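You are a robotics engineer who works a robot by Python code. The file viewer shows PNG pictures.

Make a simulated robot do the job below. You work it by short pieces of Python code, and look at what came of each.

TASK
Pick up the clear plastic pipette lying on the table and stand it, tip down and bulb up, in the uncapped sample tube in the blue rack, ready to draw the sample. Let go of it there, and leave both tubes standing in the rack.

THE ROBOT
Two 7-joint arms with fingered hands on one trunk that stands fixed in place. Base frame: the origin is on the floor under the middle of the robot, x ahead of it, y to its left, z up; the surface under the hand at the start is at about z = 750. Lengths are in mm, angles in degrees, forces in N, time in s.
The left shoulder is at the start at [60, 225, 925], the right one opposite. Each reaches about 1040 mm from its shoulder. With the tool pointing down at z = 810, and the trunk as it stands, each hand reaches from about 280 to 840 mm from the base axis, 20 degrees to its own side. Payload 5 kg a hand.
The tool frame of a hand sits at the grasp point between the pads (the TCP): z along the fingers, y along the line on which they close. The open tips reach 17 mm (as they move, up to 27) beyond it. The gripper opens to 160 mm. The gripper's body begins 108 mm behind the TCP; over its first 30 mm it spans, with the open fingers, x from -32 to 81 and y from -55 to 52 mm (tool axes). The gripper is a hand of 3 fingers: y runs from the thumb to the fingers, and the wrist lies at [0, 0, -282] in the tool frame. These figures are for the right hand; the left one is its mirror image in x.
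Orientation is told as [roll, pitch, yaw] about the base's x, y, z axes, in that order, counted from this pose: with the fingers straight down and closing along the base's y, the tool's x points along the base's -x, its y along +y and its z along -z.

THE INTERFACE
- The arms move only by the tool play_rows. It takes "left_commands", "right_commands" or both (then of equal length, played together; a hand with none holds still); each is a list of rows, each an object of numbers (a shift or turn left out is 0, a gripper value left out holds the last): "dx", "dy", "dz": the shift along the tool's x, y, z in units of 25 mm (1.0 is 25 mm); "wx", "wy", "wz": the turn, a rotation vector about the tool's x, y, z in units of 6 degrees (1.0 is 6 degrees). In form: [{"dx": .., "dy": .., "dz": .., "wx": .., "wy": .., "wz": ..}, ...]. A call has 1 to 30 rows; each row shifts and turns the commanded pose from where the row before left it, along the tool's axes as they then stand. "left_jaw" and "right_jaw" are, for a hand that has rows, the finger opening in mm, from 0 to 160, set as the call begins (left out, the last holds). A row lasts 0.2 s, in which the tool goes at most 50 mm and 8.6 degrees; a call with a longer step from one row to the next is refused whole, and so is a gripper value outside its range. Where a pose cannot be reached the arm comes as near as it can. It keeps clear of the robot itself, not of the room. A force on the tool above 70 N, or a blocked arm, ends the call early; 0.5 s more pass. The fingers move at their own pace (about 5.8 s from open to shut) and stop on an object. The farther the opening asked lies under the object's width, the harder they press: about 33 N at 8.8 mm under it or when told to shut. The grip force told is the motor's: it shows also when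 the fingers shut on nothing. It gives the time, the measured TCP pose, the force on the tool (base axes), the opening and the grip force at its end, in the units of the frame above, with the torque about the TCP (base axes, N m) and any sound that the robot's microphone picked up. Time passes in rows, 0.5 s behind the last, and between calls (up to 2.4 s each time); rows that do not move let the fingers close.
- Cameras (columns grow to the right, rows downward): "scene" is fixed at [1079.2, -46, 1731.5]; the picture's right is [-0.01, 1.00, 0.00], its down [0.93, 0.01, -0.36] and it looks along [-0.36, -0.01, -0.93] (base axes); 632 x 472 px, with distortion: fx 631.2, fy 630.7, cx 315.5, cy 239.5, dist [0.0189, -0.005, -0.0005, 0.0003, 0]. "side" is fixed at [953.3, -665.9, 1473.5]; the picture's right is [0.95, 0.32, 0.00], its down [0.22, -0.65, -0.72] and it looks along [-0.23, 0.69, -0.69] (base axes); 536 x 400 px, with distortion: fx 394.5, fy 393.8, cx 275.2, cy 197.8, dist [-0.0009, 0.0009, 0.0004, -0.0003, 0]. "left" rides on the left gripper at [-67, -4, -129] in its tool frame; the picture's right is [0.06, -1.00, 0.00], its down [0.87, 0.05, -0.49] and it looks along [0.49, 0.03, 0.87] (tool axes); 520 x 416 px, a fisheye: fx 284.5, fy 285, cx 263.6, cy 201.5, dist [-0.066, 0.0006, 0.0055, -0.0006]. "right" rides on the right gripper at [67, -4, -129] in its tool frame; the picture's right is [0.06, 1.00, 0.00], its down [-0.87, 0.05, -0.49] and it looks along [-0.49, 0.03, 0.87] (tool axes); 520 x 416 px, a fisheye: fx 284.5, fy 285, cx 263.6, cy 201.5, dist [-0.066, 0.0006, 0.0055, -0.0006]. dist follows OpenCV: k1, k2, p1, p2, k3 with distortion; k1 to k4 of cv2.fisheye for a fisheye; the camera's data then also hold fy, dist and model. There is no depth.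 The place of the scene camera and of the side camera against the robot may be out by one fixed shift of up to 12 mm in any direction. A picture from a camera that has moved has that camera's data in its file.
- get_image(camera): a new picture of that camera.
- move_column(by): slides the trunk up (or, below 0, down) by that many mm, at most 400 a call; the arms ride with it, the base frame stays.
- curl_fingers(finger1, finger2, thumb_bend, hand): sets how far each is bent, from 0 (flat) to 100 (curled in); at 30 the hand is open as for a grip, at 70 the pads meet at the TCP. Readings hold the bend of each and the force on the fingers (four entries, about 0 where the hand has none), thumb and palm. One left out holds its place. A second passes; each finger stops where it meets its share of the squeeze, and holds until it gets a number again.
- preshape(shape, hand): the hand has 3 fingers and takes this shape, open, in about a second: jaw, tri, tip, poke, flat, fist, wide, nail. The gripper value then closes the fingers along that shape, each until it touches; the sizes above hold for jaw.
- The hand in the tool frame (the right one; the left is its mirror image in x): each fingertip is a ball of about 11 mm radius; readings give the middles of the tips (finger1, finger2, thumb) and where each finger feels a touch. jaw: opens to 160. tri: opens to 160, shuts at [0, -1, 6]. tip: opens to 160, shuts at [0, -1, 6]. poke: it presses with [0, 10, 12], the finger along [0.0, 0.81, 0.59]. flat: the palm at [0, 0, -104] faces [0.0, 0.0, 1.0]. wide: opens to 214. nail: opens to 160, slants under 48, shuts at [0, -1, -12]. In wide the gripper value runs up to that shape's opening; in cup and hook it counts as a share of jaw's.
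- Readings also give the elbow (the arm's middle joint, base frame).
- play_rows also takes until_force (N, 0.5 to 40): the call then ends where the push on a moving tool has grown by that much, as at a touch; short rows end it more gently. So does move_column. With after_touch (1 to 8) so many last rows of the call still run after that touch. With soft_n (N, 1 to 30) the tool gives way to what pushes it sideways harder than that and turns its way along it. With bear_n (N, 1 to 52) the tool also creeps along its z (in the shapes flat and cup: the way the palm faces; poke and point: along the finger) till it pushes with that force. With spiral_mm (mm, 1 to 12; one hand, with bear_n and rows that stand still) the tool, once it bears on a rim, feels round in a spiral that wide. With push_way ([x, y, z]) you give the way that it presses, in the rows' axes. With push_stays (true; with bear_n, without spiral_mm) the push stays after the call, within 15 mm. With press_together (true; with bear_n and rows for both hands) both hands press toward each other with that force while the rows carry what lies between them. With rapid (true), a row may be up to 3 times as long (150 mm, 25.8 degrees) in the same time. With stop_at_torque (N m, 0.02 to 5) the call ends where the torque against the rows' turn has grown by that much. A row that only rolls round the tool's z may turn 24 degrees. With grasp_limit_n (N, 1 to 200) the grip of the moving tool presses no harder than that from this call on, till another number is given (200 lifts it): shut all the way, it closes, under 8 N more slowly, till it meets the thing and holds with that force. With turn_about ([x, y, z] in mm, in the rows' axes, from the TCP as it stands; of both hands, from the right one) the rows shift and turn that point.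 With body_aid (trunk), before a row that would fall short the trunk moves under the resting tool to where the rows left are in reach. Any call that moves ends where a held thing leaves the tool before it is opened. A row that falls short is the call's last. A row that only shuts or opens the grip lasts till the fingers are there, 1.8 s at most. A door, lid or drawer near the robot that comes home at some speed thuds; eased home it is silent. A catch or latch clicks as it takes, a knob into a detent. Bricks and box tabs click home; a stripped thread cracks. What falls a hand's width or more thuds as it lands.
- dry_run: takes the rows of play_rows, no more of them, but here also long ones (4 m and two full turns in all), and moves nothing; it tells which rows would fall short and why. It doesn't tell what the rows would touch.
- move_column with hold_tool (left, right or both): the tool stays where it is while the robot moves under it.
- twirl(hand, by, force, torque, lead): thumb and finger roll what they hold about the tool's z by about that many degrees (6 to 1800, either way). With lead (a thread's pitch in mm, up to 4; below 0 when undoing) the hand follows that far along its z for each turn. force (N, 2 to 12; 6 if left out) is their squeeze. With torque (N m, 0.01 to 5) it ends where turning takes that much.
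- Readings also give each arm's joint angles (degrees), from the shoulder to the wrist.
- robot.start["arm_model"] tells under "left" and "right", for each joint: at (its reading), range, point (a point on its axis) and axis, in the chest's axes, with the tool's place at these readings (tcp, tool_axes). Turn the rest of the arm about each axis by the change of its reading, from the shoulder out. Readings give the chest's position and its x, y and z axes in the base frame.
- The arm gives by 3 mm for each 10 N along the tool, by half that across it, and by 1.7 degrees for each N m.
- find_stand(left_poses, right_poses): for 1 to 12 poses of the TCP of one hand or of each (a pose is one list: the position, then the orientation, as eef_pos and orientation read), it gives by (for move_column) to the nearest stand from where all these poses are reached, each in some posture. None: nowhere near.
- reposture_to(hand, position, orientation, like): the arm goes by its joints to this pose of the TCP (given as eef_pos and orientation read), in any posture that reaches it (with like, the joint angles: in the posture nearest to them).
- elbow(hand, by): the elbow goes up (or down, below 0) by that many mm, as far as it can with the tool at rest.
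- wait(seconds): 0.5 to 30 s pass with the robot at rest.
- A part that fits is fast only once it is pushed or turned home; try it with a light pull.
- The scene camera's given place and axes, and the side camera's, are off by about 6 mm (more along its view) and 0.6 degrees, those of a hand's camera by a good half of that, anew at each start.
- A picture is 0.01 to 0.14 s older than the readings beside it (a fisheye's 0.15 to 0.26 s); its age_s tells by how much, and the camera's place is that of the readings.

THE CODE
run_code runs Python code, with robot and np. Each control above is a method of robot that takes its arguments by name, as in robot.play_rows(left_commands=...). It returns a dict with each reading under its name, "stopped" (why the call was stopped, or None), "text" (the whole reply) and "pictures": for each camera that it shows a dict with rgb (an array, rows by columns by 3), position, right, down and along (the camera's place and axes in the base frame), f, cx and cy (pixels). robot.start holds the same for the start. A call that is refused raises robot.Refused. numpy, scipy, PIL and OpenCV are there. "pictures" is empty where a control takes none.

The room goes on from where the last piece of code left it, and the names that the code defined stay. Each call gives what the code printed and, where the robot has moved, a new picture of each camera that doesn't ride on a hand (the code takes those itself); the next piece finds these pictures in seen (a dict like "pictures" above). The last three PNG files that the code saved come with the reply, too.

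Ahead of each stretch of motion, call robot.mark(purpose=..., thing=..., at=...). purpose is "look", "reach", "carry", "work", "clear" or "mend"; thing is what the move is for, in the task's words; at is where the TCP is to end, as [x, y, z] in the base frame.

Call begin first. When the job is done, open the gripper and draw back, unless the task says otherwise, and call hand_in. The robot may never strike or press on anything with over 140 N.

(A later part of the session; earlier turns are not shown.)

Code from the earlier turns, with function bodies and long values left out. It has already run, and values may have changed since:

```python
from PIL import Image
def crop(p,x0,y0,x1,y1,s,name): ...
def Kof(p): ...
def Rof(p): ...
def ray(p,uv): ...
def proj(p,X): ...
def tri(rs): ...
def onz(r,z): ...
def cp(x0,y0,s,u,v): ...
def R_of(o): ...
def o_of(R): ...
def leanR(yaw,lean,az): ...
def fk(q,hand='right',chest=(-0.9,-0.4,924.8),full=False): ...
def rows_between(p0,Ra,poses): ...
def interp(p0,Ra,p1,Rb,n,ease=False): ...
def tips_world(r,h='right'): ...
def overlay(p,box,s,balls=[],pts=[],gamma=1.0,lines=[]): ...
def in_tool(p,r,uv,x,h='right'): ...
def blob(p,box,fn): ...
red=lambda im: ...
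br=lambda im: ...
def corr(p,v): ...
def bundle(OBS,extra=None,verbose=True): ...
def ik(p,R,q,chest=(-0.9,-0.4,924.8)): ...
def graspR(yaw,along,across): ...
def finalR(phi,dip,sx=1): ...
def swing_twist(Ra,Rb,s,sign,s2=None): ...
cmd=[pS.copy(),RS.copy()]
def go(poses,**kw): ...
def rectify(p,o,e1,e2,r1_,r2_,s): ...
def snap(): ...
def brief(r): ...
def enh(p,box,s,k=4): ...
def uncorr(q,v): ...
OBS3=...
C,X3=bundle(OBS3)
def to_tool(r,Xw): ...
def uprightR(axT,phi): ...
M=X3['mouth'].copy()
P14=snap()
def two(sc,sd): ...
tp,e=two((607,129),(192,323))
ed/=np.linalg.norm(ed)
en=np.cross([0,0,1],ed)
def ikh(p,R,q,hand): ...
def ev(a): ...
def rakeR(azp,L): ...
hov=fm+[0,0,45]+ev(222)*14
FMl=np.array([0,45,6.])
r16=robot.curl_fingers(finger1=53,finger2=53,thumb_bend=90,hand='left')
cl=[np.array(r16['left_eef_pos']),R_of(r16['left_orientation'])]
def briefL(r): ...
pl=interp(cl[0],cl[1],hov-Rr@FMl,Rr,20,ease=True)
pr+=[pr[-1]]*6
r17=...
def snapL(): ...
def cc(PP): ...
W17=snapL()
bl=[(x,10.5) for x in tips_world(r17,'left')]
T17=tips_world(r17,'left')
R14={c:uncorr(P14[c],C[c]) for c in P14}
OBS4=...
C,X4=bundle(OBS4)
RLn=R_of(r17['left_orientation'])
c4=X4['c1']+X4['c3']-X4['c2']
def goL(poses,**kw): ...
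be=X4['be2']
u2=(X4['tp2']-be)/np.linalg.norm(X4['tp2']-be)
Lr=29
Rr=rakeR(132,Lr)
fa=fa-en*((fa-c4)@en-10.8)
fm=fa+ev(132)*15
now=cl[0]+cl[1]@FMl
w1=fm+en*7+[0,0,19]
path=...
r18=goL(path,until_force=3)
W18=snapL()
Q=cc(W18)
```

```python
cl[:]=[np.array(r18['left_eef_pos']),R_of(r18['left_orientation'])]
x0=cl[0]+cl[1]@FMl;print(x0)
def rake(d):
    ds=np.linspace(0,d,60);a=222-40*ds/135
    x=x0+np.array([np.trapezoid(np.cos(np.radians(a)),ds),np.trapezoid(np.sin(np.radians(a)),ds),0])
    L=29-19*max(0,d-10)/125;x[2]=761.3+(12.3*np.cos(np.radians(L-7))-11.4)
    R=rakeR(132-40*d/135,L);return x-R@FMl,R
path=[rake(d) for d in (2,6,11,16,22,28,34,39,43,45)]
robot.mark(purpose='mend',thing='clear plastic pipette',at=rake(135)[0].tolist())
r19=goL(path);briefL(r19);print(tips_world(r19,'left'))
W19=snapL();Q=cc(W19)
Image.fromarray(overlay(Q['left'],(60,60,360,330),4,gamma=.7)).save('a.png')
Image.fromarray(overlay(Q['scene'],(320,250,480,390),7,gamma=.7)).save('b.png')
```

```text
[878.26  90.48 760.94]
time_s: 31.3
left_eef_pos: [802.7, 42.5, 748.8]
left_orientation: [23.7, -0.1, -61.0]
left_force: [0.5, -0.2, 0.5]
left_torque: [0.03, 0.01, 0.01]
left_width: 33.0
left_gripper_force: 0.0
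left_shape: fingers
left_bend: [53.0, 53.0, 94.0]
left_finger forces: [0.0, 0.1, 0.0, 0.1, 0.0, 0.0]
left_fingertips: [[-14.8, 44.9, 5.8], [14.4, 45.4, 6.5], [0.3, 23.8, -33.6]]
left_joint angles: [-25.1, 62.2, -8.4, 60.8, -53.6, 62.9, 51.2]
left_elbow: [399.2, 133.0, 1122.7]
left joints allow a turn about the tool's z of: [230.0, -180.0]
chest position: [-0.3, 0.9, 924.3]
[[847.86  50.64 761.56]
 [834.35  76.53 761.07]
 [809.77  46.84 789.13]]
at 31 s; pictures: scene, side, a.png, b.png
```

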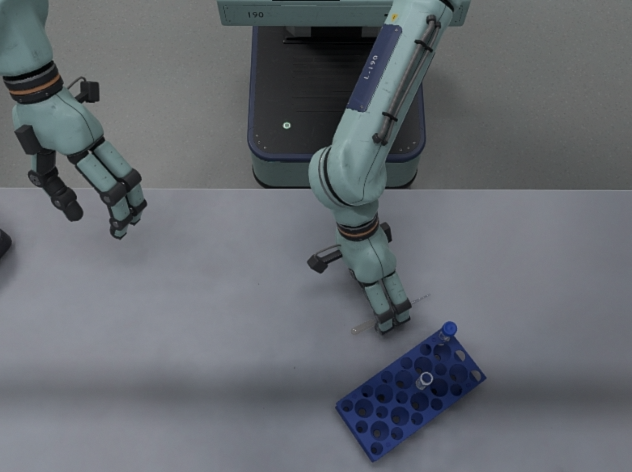

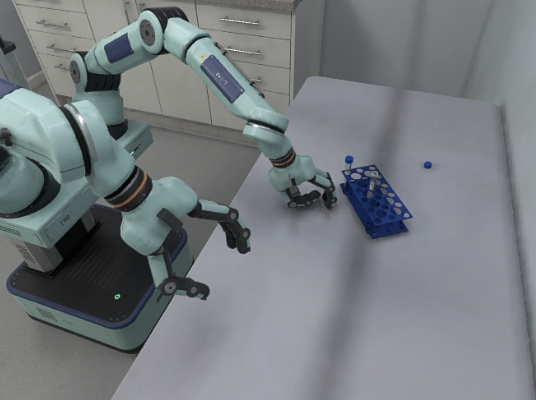

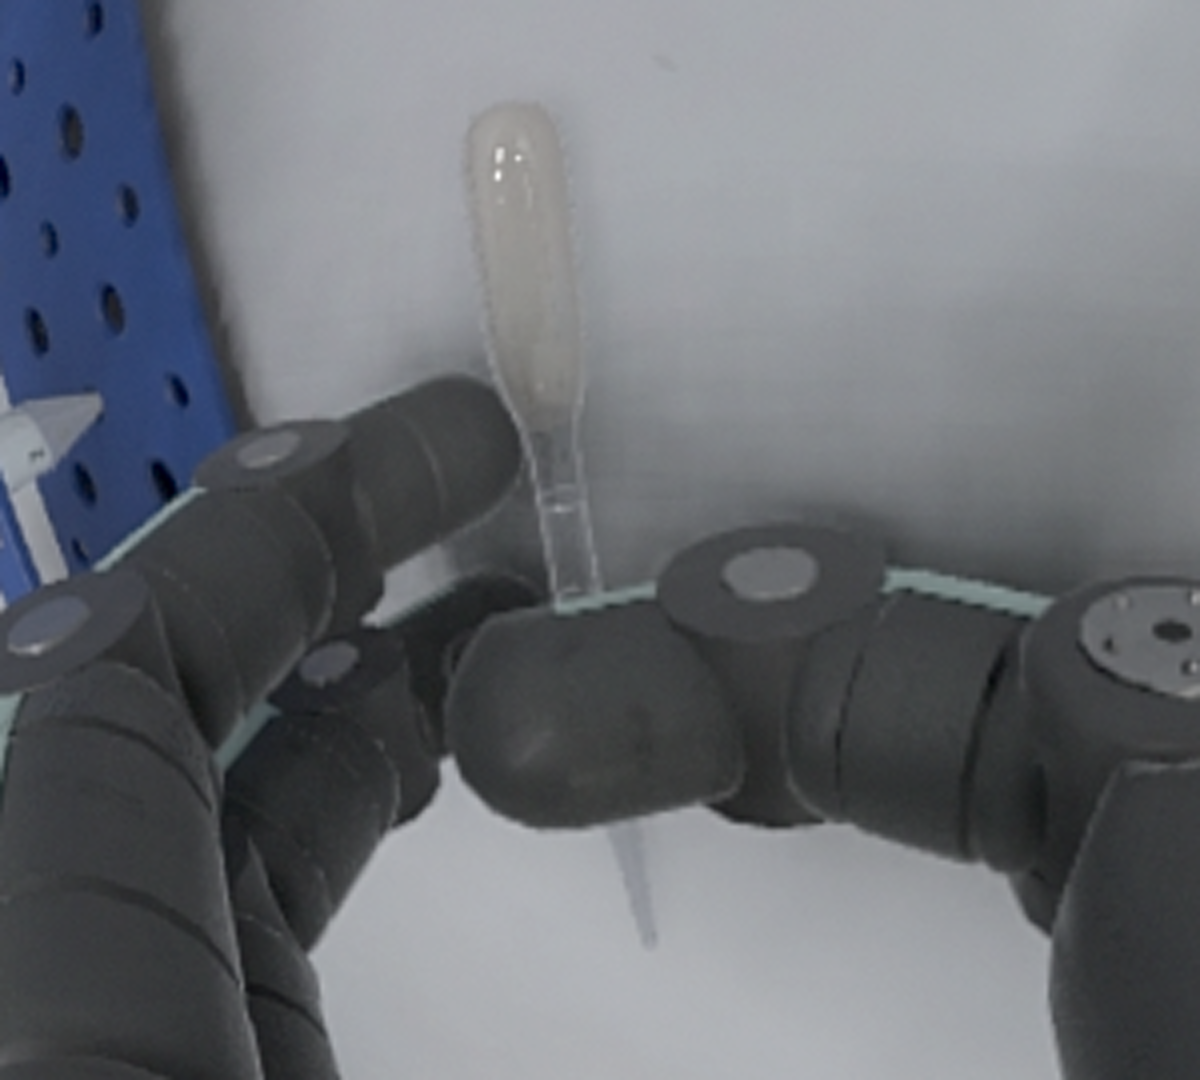

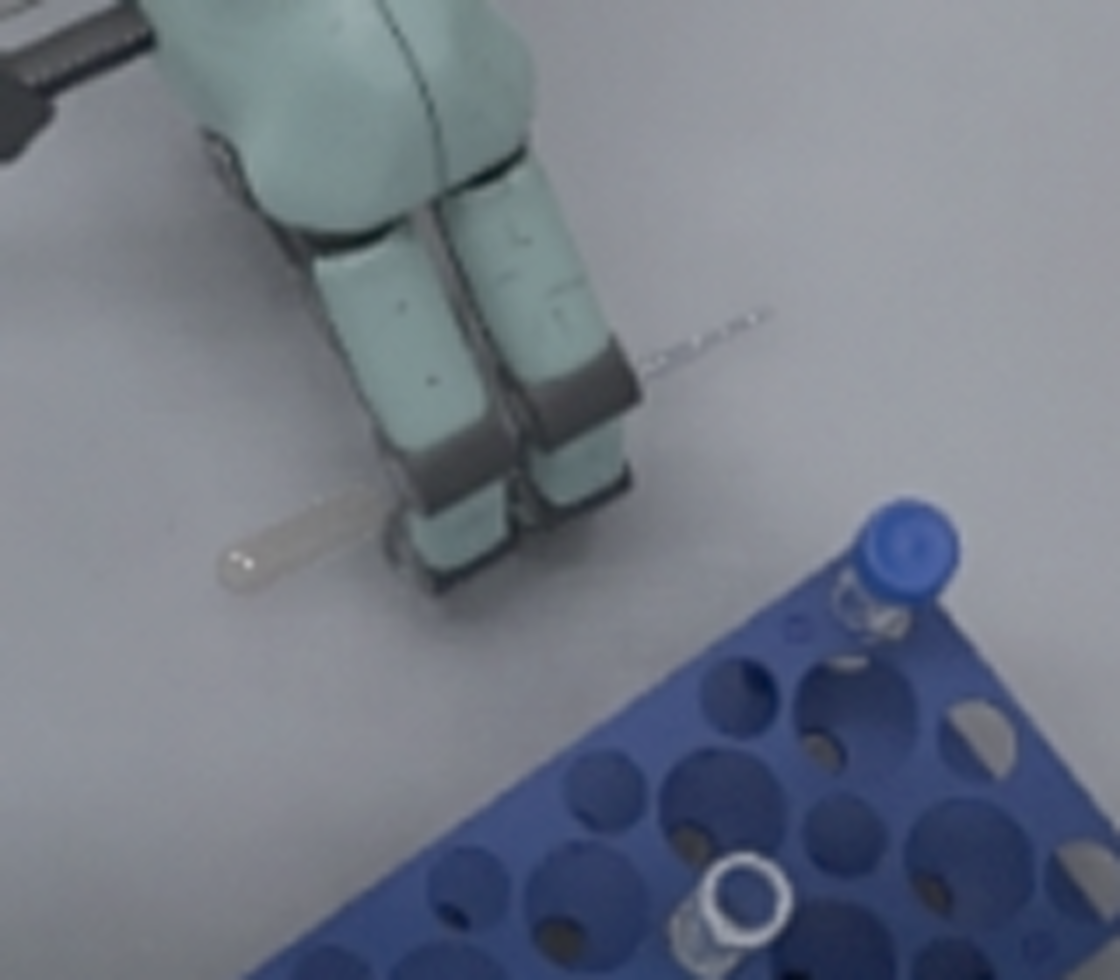

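```python
def rake2(d):
    ds=np.linspace(0,d,120);a=222-40*ds/135+np.where(ds>45,7,0)
    x=x0+np.array([np.trapezoid(np.cos(np.radians(a)),ds),np.trapezoid(np.sin(np.radians(a)),ds),0])
    L=23.7*(1-(d-45)/97);x[2]=761.5+(12.3*np.cos(np.radians(L-7))-11.4)
    R=rakeR(132-40*d/135,L);return x-R@FMl,R
wv=np.r_[.3,.6,np.ones(12),.7,.4,.2];ds=45+97*np.cumsum(wv)/wv.sum()
path=[rake2(d) for d in ds]
print(path[-1][0],robot.dry_run(left_commands=rows_between(cl[0],cl[1],path))['text'])
robot.mark(purpose='mend',thing='clear plastic pipette',at=path[-1][0].tolist())
r20=goL(path);briefL(r20);print(tips_world(r20,'left'))
W20=snapL();Q=cc(W20)
Image.fromarray(overlay(Q['left'],(60,60,360,330),4,gamma=.7)).save('a.png')
Image.fromarray(overlay(Q['scene'],(290,210,450,330),7,gamma=.7)).save('b.png')
Image.fromarray(overlay(Q['side'],(240,150,350,240),9,gamma=.7)).save('c.png')
```

```text
[707.21  29.68 768.31] every row is in reach
left fingertips at the last pose, as now bent (base frame): [[752.0, 14.0, 763.0], [752.0, 44.0, 763.0], [731.0, 29.0, 803.0]]
time_s: 35.2
left_eef_pos: [705.8, 29.2, 770.3]
left_orientation: [0.0, -0.1, -90.2]
left_force: [-0.3, 0.2, 0.2]
left_torque: [0.02, -0.01, -0.01]
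left_width: 31.4
left_gripper_force: 0.1
left_shape: fingers
left_bend: [53.0, 53.0, 94.0]
left_finger forces: [0.0, 0.1, 0.1, 0.1, 0.1, 0.1]
left_fingertips: [[-14.8, 44.9, 5.8], [14.4, 45.4, 6.5], [-0.1, 24.6, -31.7]]
left_joint angles: [-17.2, 56.7, 4.3, 62.3, -47.5, 82.6, 5.9]
left_elbow: [399.6, 187.9, 1140.2]
left joints allow a turn about the tool's z of: [180.0, -260.0]
chest position: [-0.4, 0.8, 924.3]
[[750.65  14.23 764.53]
 [751.25  43.43 763.77]
 [730.4   29.07 802.  ]]
at 35 s; pictures: scene, side, a.png, b.png, c.png
```

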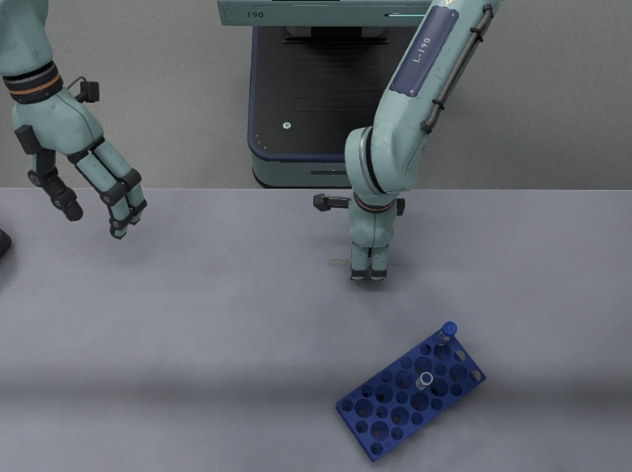

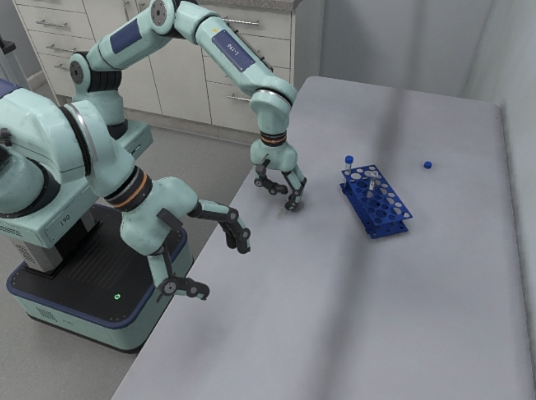

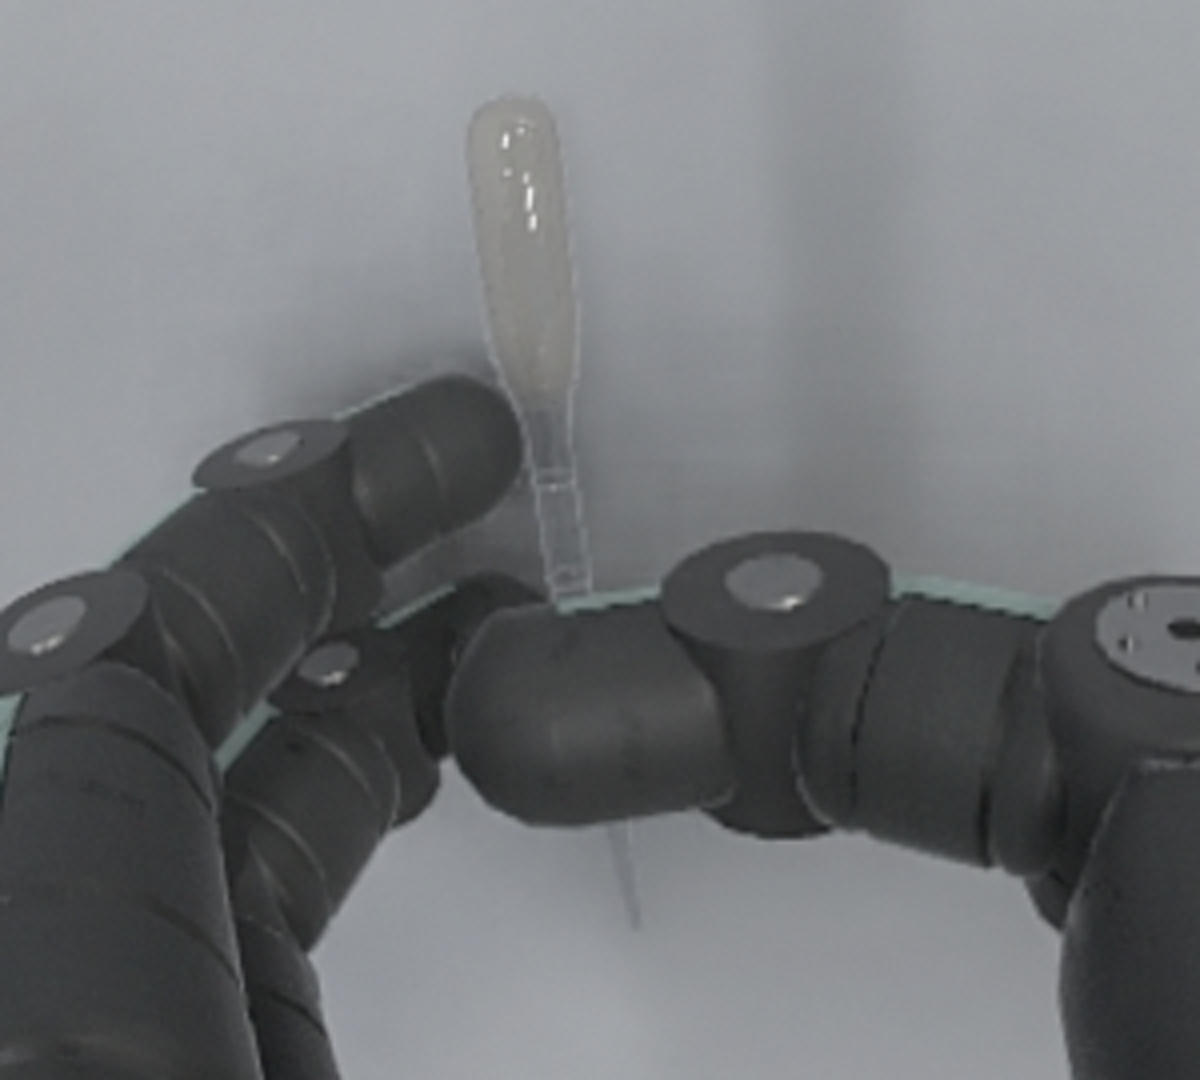

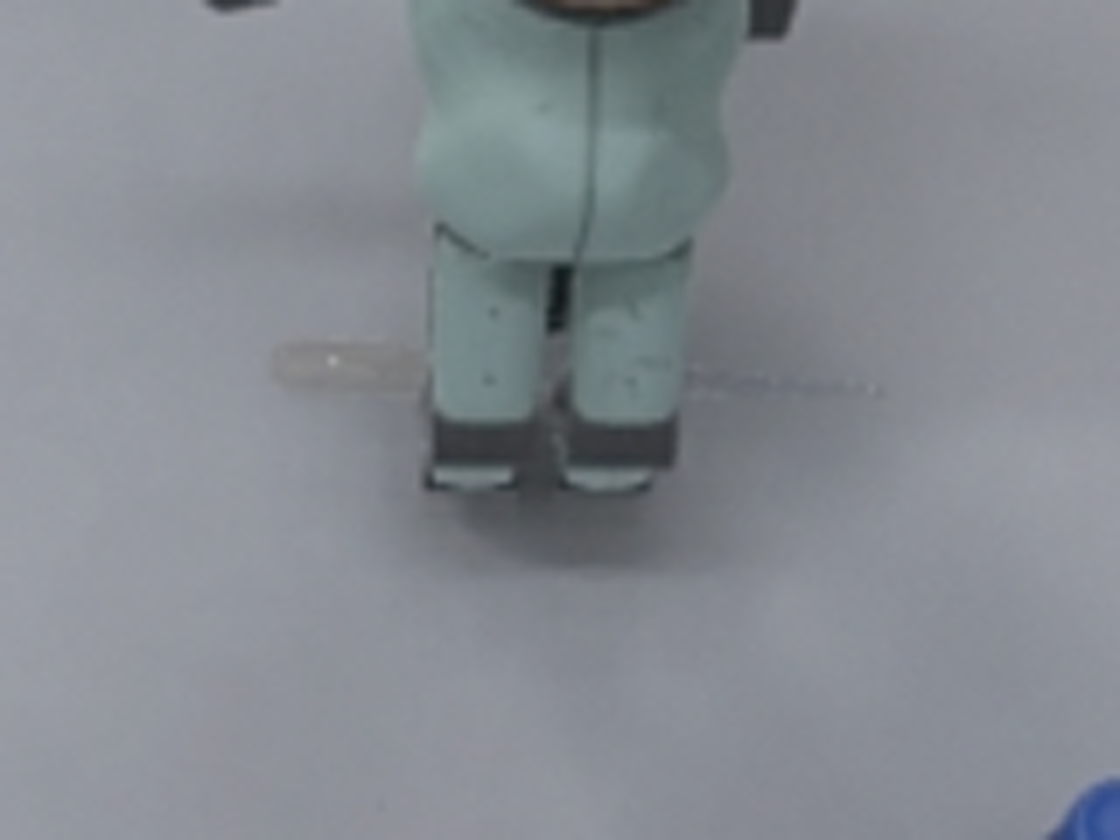

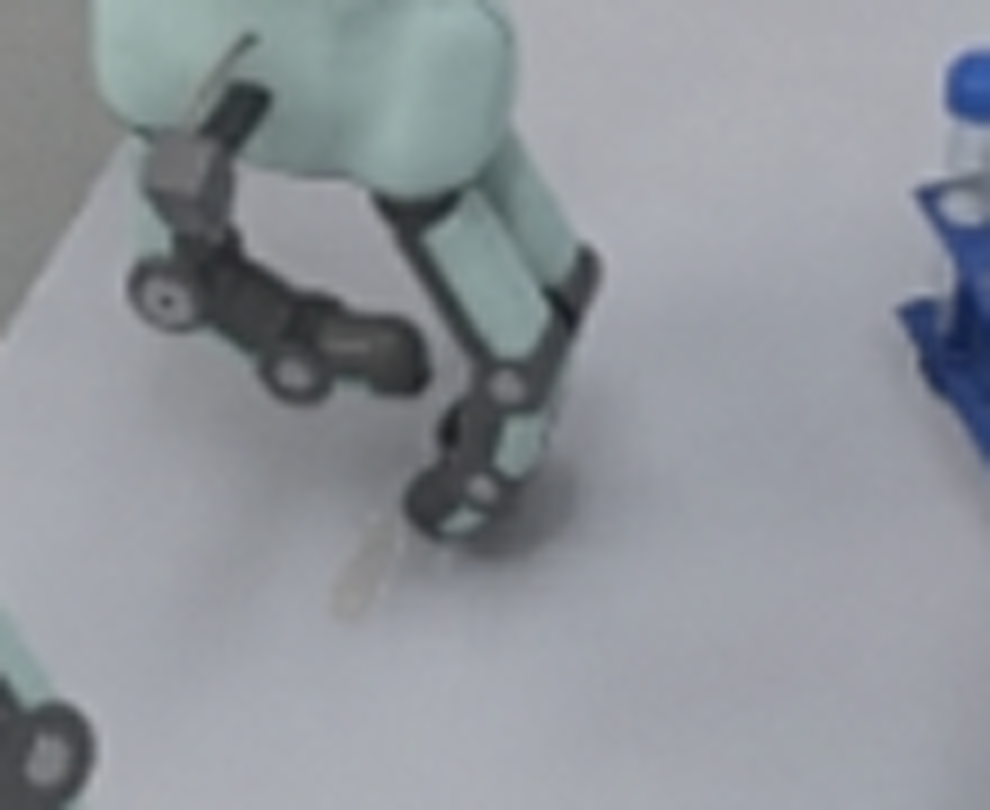

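```python
b_,e=tri([ray(Q['left'],cp(60,60,4,509,95)),ray(Q['scene'],cp(290,210,7,268,364)),ray(Q['side'],cp(240,150,9,346,619))]);print(b_,e)
t_,e=tri([ray(Q['left'],cp(60,60,4,638,930)),ray(Q['scene'],cp(290,210,7,887,391))]);print(t_,e,np.linalg.norm(t_-b_))
u3=(t_-b_)/np.linalg.norm(t_-b_);az3=np.degrees(np.arctan2(u3[1],u3[0]));Bm=b_+u3*21;print(az3,Bm)
Rgl=R_of([0,0,az3-180]);Hh=np.array([Bm[0],Bm[1],796.])
robot.mark(purpose='reach',thing='clear plastic pipette',at=[float(Bm[0]),float(Bm[1]),752.])
cl[:]=[np.array(r20['left_eef_pos']),R_of(r20['left_orientation'])]
p0=cl[0].copy();c1=p0+[14,0,20]
path=[]
for i,(p,R) in enumerate(interp(p0,cl[1],Hh,Rgl,6,ease=True)):
    s=0.5-0.5*np.cos(np.pi*(i+1)/6);path.append(((1-s)**2*p0+2*s*(1-s)*c1+s*s*Hh,R))
r21=goL(path);print(r21['stopped'],r21['left_eef_pos'])
r22=robot.preshape(shape='nail',hand='left');briefL(r22)
r23=goL(interp(cl[0],cl[1],Hh-[0,0,14],Rgl,14,ease=True),left_jaw=24);briefL(r23);print(tips_world(r23,'left'))
W23=snapL();Q=cc(W23)
Image.fromarray(overlay(Q['left'],(120,80,400,350),4,gamma=.7,pts=[b_,t_])).save('a.png')
Image.fromarray(overlay(Q['scene'],(290,210,450,330),7,gamma=.7)).save('b.png')
Image.fromarray(overlay(Q['side'],(240,150,350,240),9,gamma=.7)).save('c.png')
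```

```text
[739.53 -32.84 759.04] [np.float64(0.2), np.float64(0.9), np.float64(0.7)]
[743.88 113.71 755.17] [np.float64(0.8), np.float64(0.8)] 146.65996780156053
88.3005327206618 [740.16 -11.85 758.48]
None [740.7, -11.9, 795.1]
time_s: 37.8
left_eef_pos: [740.8, -11.6, 795.2]
left_orientation: [0.0, 0.2, -91.2]
left_force: [0.3, 0.3, 0.2]
left_torque: [-0.02, -0.02, -0.02]
left_width: 154.5
left_gripper_force: 0.1
left_shape: nail
left_bend: [31.0, 31.0, 32.0]
left_finger forces: [0.1, 0.0, 0.0, 0.0, 0.1, 0.0]
left_fingertips: [[-15.0, 88.5, 6.9], [15.1, 88.3, 7.4], [-0.4, -89.2, 5.8]]
left_joint angles: [-21.3, 66.7, 1.9, 39.6, -50.9, 98.8, -4.9]
left_elbow: [418.6, 136.5, 1091.1]
chest position: [-0.4, 0.8, 924.3]
time_s: 43.2
left_eef_pos: [741.6, -11.0, 780.0]
left_orientation: [0.0, 0.2, -91.2]
left_force: [0.4, 1.0, 0.4]
left_torque: [-0.04, -0.01, -0.03]
left_width: 23.1
left_gripper_force: 0.0
left_shape: nail
left_bend: [69.0, 70.0, 55.0]
left_finger forces: [0.2, 0.0, 0.1, 0.1, 0.0, 0.0]
left_fingertips: [[-15.3, 22.8, -11.4], [14.7, 21.6, -11.8], [0.1, -24.1, -12.8]]
left_joint angles: [-20.9, 67.2, 2.1, 40.9, -50.3, 96.5, -3.5]
left_elbow: [420.7, 138.3, 1083.4]
left joints allow a turn about the tool's z of: [170.0, -190.0]
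chest position: [-0.4, 0.8, 924.3]
[[764.07 -26.81 791.35]
 [763.5    3.2  791.85]
 [717.51 -10.44 792.8 ]]
at 43 s; pictures: scene, side, a.png, b.png, c.png
```

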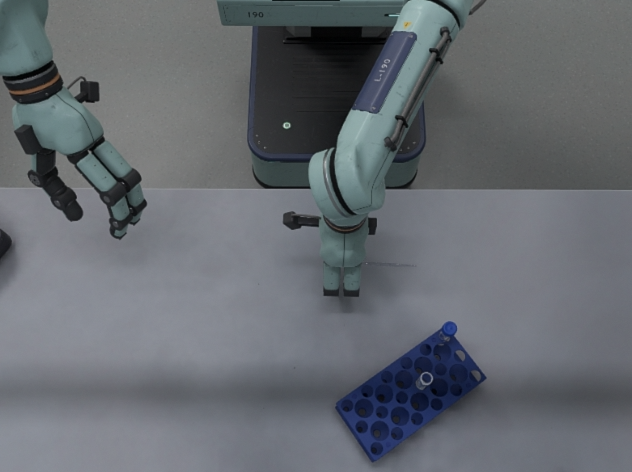

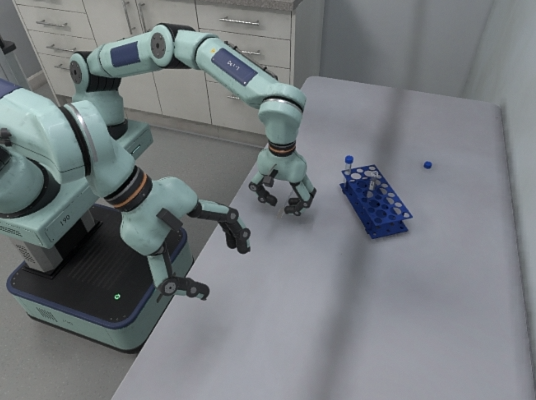

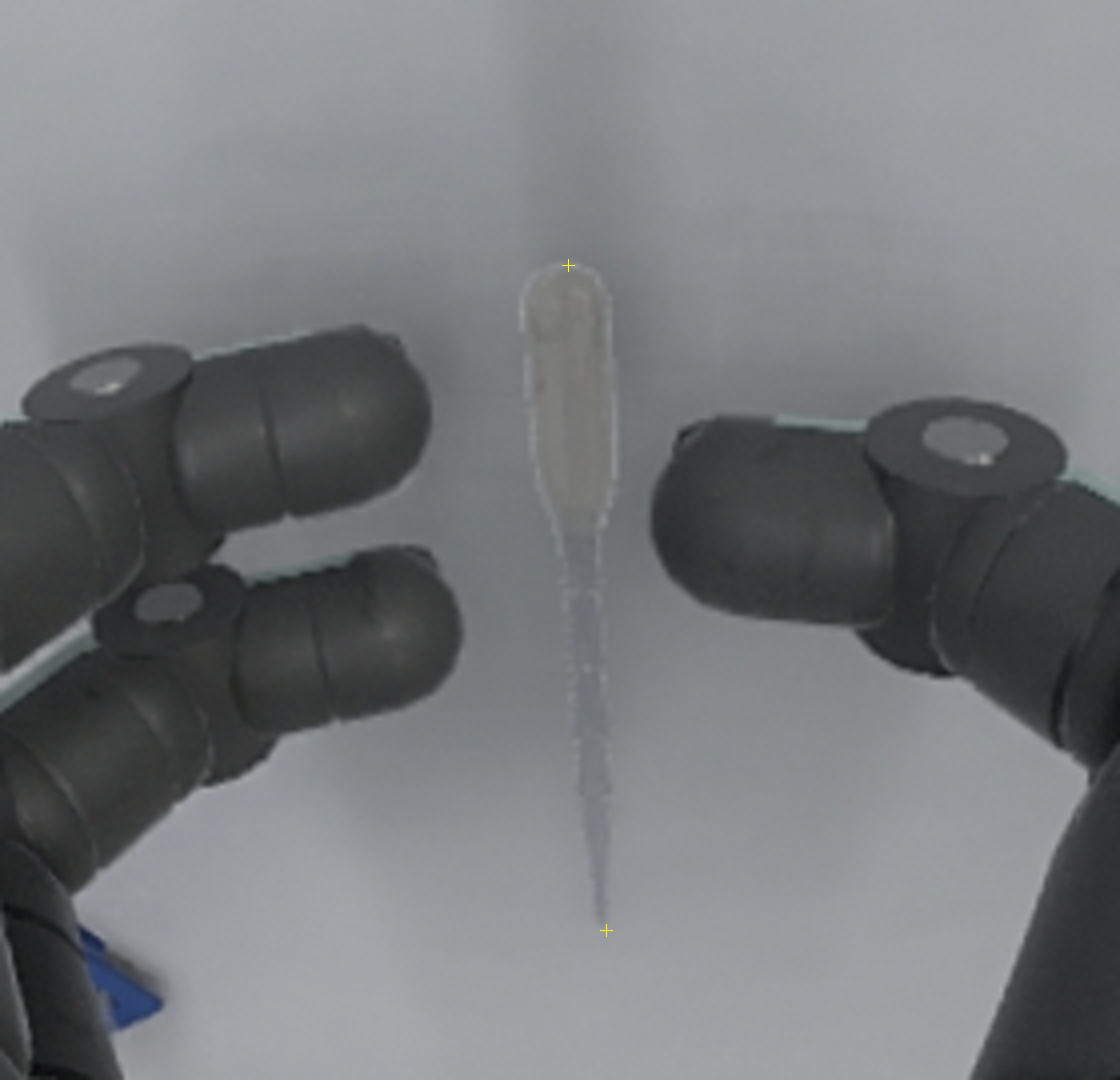

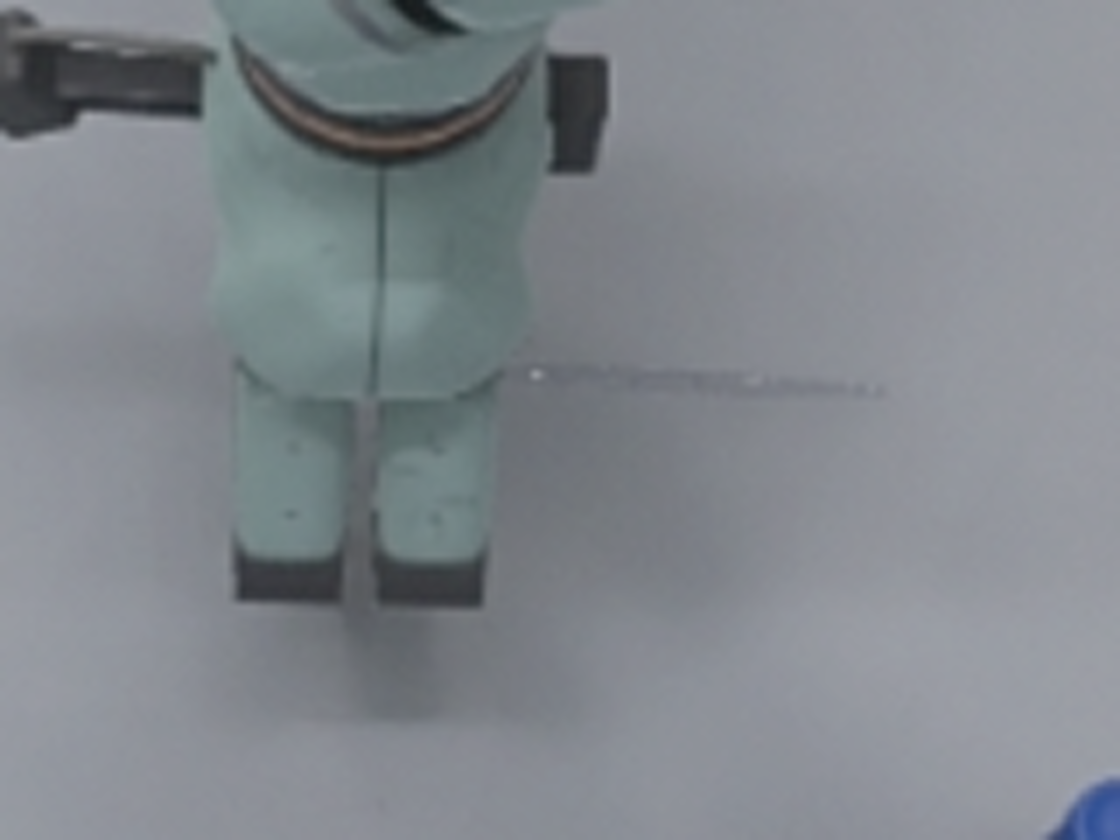

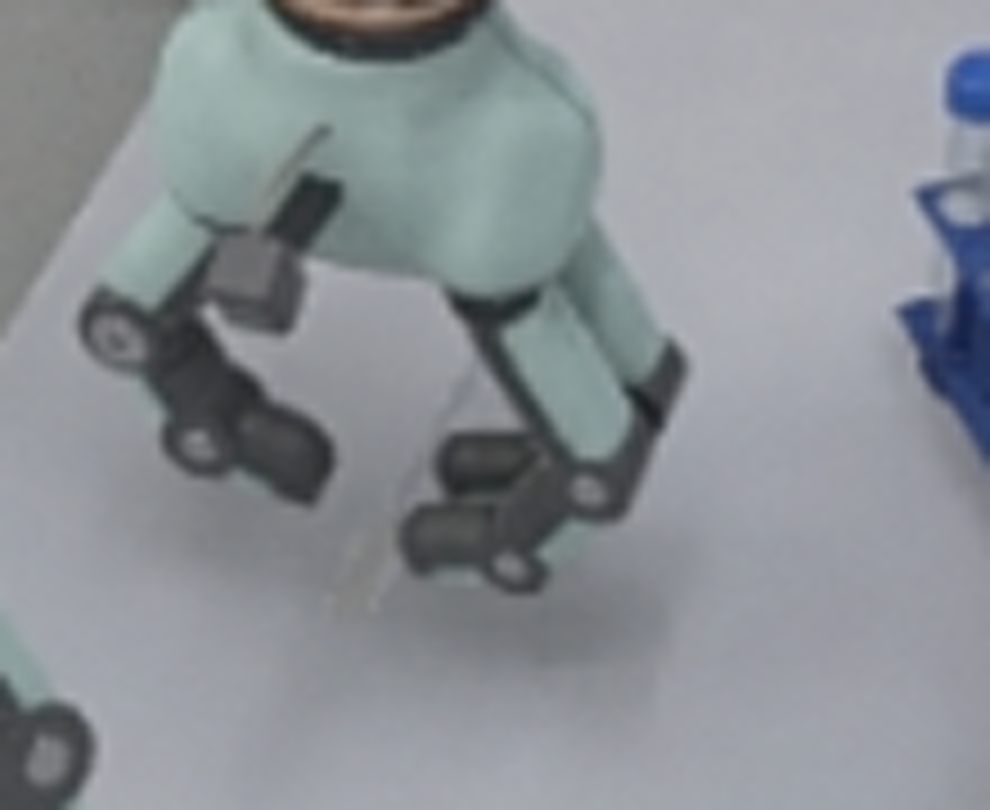

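```python
cl[:]=[np.array(r23['left_eef_pos']),R_of(r23['left_orientation'])]
Rgl=R_of([0,0,-91.4])
r24=goL(interp(cl[0],cl[1],np.array([741.1,-11.3,754]),Rgl,5,ease=True));print(r24['left_eef_pos'],r24['left_force'])
r25=robot.play_rows(left_commands=[{'dz':0}]*4,bear_n=3);briefL(r25);print(tips_world(r25,'left'))
W25=snapL();Q=cc(W25)
Image.fromarray(overlay(Q['left'],(120,100,400,370),4,gamma=.7,pts=[b_,t_])).save('a.png')
Image.fromarray(overlay(Q['side'],(240,150,350,240),9,gamma=.7)).save('c.png')
```

```text
[741.5, -12.0, 754.5] [0.1, -0.1, -0.1]
time_s: 45.7
left_eef_pos: [740.2, -12.3, 751.2]
left_orientation: [-0.1, -0.3, -91.7]
left_force: [-0.2, 0.6, -0.6]
left_mean force: [0.14, -0.37, 0.09]
left_torque: [0.0, 0.01, 0.0]
left_width: 23.1
left_gripper_force: 0.0
left_shape: nail
left_bend: [69.0, 70.0, 55.0]
left_finger forces: [0.1, 0.1, 0.0, 0.0, 0.1, 0.0]
left_fingertips: [[-15.3, 22.8, -11.4], [14.7, 21.6, -11.8], [0.1, -24.1, -12.8]]
left_joint angles: [-19.7, 67.7, 3.0, 44.6, -48.8, 91.0, -0.8]
left_elbow: [424.0, 140.5, 1082.2]
left joints allow a turn about the tool's z of: [170.0, -210.0]
chest position: [-0.3, 0.8, 924.3]
[[762.56 -28.21 762.64]
 [762.25   1.81 762.89]
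 [716.14 -11.42 764.04]]
at 46 s; pictures: scene, side, a.png, c.png
```

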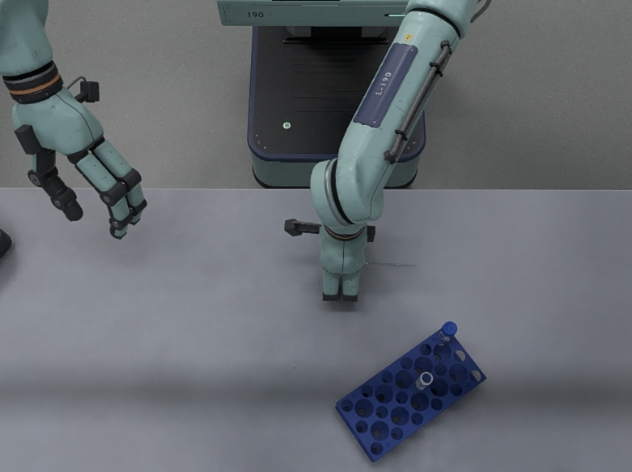

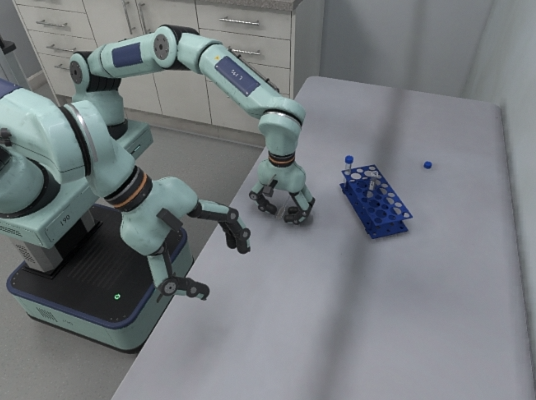

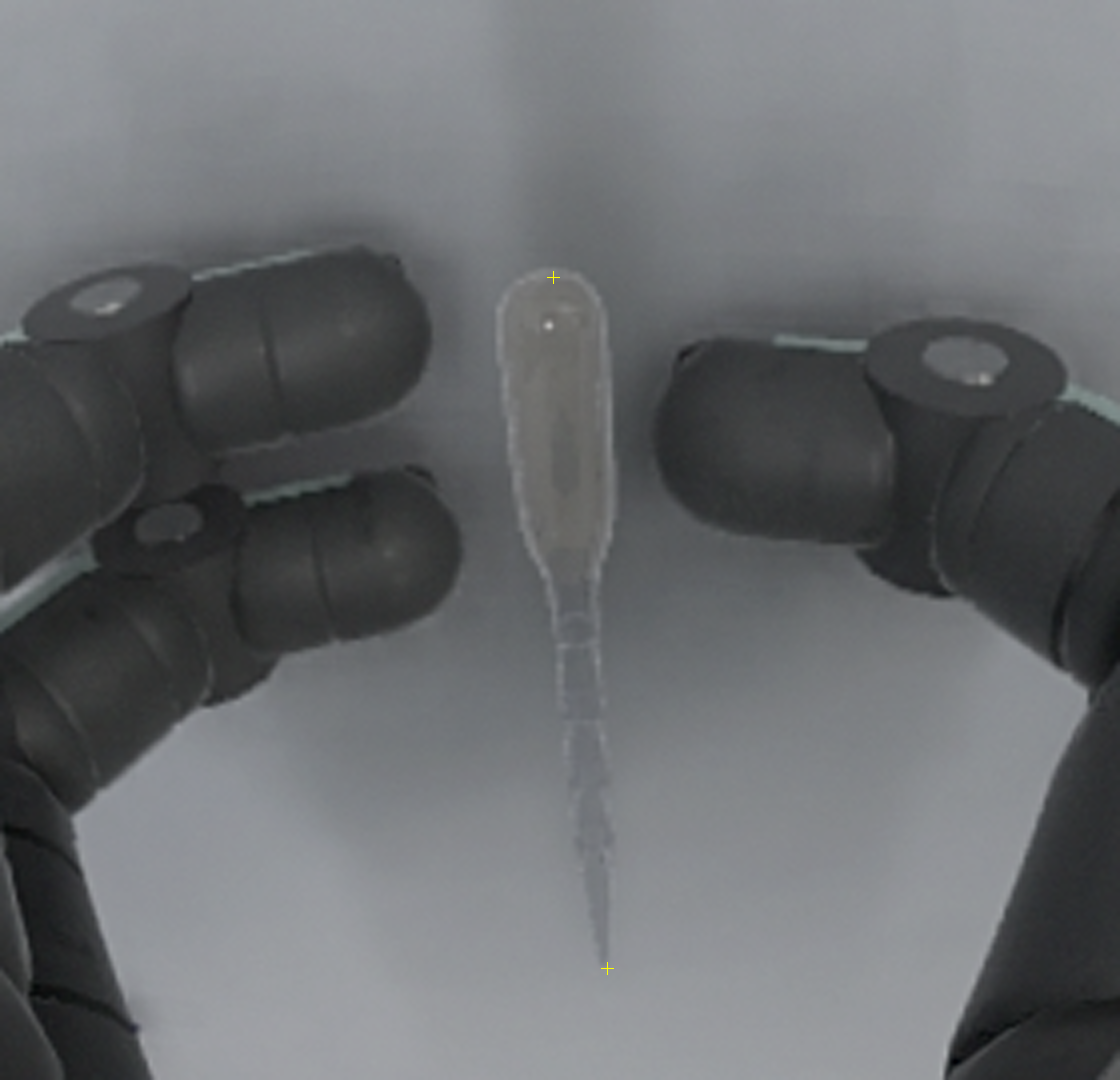

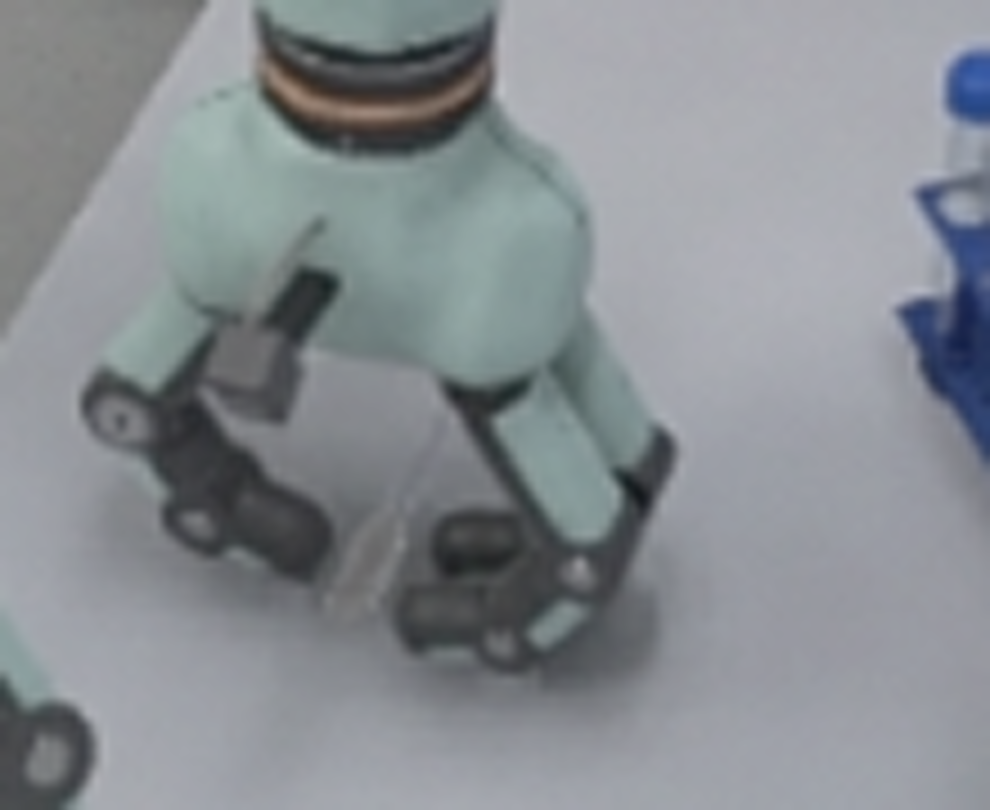

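```python
r26=robot.play_rows(left_commands=[{'dz':0}]*6,bear_n=3);briefL(r26);print(tips_world(r26,'left'))
if r26['left_force'][2]>1.5 or sum(r26['left_finger forces'])>2:
    r27=robot.play_rows(left_commands=[{'dz':0}]*6,left_jaw=0,grasp_limit_n=5,bear_n=3);briefL(r27);print(tips_world(r27,'left'))
W27=snapL();Q=cc(W27)
Image.fromarray(overlay(Q['left'],(150,120,370,370),4,gamma=.7,pts=[b_,t_])).save('a.png')
Image.fromarray(overlay(Q['side'],(240,150,350,240),9,gamma=.7)).save('c.png')
```

```text
time_s: 47.2
left_eef_pos: [741.9, -14.1, 749.6]
left_orientation: [0.1, -0.3, -91.7]
left_force: [-0.7, 1.0, 3.0]
left_mean force: [-0.1, 0.18, 2.56]
left_torque: [-0.02, -0.02, 0.05]
left_width: 23.6
left_gripper_force: 0.1
left_shape: nail
left_bend: [70.0, 70.0, 55.0]
left_finger forces: [1.5, 0.7, 0.0, 0.0, 0.3, 0.1]
left_fingertips: [[-16.2, 21.7, -12.1], [14.7, 21.4, -11.7], [0.1, -24.1, -12.8]]
left_touch: [[-13.5, 18.0, -1.0], [18.4, 18.6, -1.6], [-0.1, -23.9, -2.5]]
left_joint angles: [-19.7, 67.8, 3.0, 44.6, -48.7, 90.7, -0.7]
left_elbow: [421.1, 140.8, 1078.1]
left joints allow a turn about the tool's z of: [170.0, -210.0]
chest position: [-0.5, 0.8, 924.3]
[[763.09 -30.87 761.82]
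 [763.71   0.02 761.26]
 [717.79 -13.22 762.36]]
time_s: 49.4
left_eef_pos: [742.1, -13.9, 749.1]
left_orientation: [0.1, -0.3, -91.7]
left_force: [0.1, -1.5, 3.2]
left_mean force: [0.32, -0.38, 2.59]
left_torque: [-0.02, 0.0, -0.03]
left_width: 8.3
left_gripper_force: 5.0
left_shape: nail
left_bend: [74.0, 73.0, 58.0]
left_finger forces: [3.0, 2.8, 0.1, 0.1, 2.7, 0.0]
left_fingertips: [[-15.3, 12.4, -12.0], [15.4, 13.7, -11.7], [0.5, -16.8, -14.4]]
left_touch: [[-15.0, 8.0, -5.9], [14.7, 9.2, -6.3], [-0.3, -7.2, -9.7]]
left_joint angles: [-19.6, 67.8, 3.0, 44.7, -48.7, 90.5, -0.6]
left_elbow: [425.5, 137.9, 1082.3]
left joints allow a turn about the tool's z of: [170.0, -210.0]
chest position: [-0.5, 0.8, 924.3]
[[754.02 -29.5  761.2 ]
 [756.23   1.15 760.74]
 [725.3  -12.83 763.47]]
at 49 s; pictures: scene, side, a.png, c.png
```

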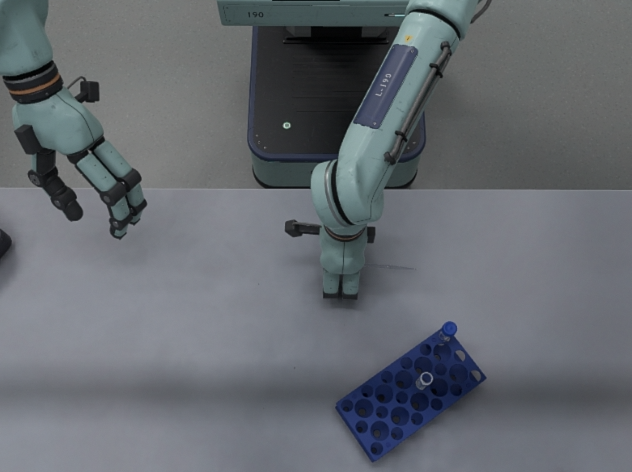

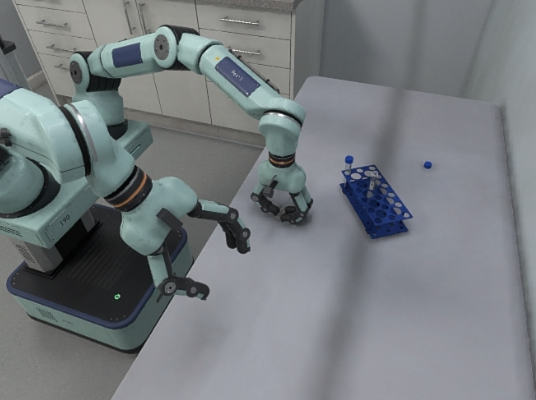

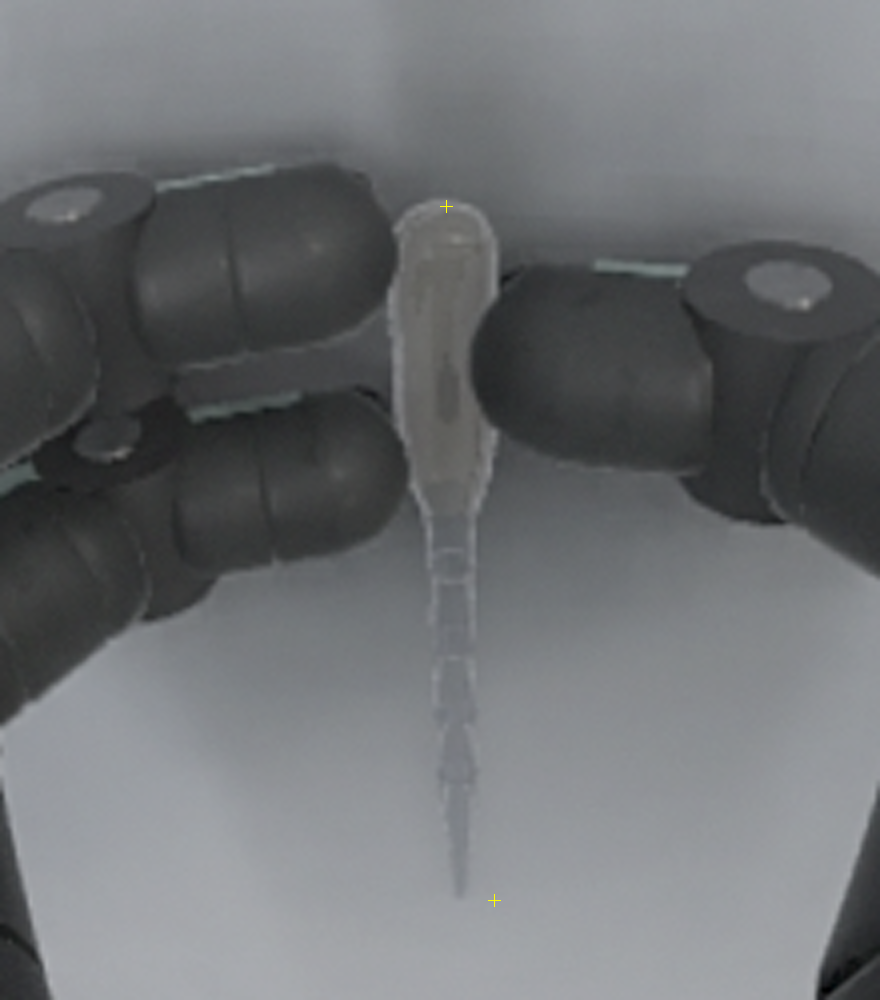

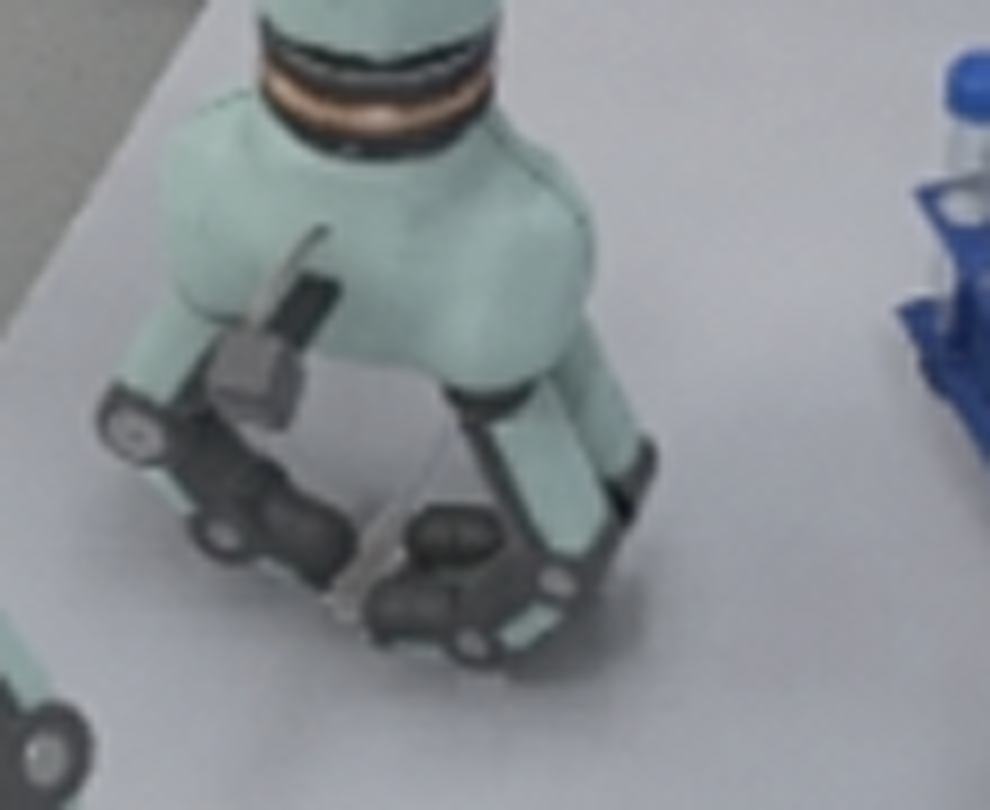

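```python
r28=robot.play_rows(left_commands=[{'dz':0}]*4,left_jaw=0,grasp_limit_n=10,bear_n=3);briefL(r28);print(tips_world(r28,'left'))
W28=snapL();Q=cc(W28)
Image.fromarray(np.hstack([overlay(W['left'],(190,140,330,360),4,gamma=.7) for W in (W27,W28)])).save('a.png')
Image.fromarray(np.hstack([overlay(W['side'],(255,180,315,235),10,gamma=.7) for W in (W27,W28)])).save('c.png')
```

```text
time_s: 50.4
left_eef_pos: [740.8, -13.5, 746.7]
left_orientation: [0.0, -0.3, -91.7]
left_force: [-0.2, 0.1, 3.7]
left_mean force: [-0.03, -0.1, 2.61]
left_torque: [0.01, -0.01, 0.0]
left_width: 4.3
left_gripper_force: 10.0
left_shape: nail
left_bend: [75.0, 75.0, 60.0]
left_finger forces: [3.5, 2.8, 0.0, 0.0, 7.0, 0.0]
left_fingertips: [[-14.8, 10.1, -12.6], [15.2, 10.3, -14.1], [-0.4, -14.2, -14.1]]
left_touch: [[-14.4, 1.2, -11.8], [13.8, 2.2, -13.0], [-1.2, -6.6, -8.1]]
left_joint angles: [-19.6, 67.8, 3.0, 44.7, -48.7, 90.7, -0.7]
left_elbow: [423.0, 141.4, 1078.2]
left joints allow a turn about the tool's z of: [170.0, -210.0]
chest position: [-0.6, 0.8, 924.3]
[[750.46 -28.53 759.38]
 [751.55   1.46 760.72]
 [726.6  -13.4  760.8 ]]
at 50 s; pictures: scene, side, a.png, c.png
```

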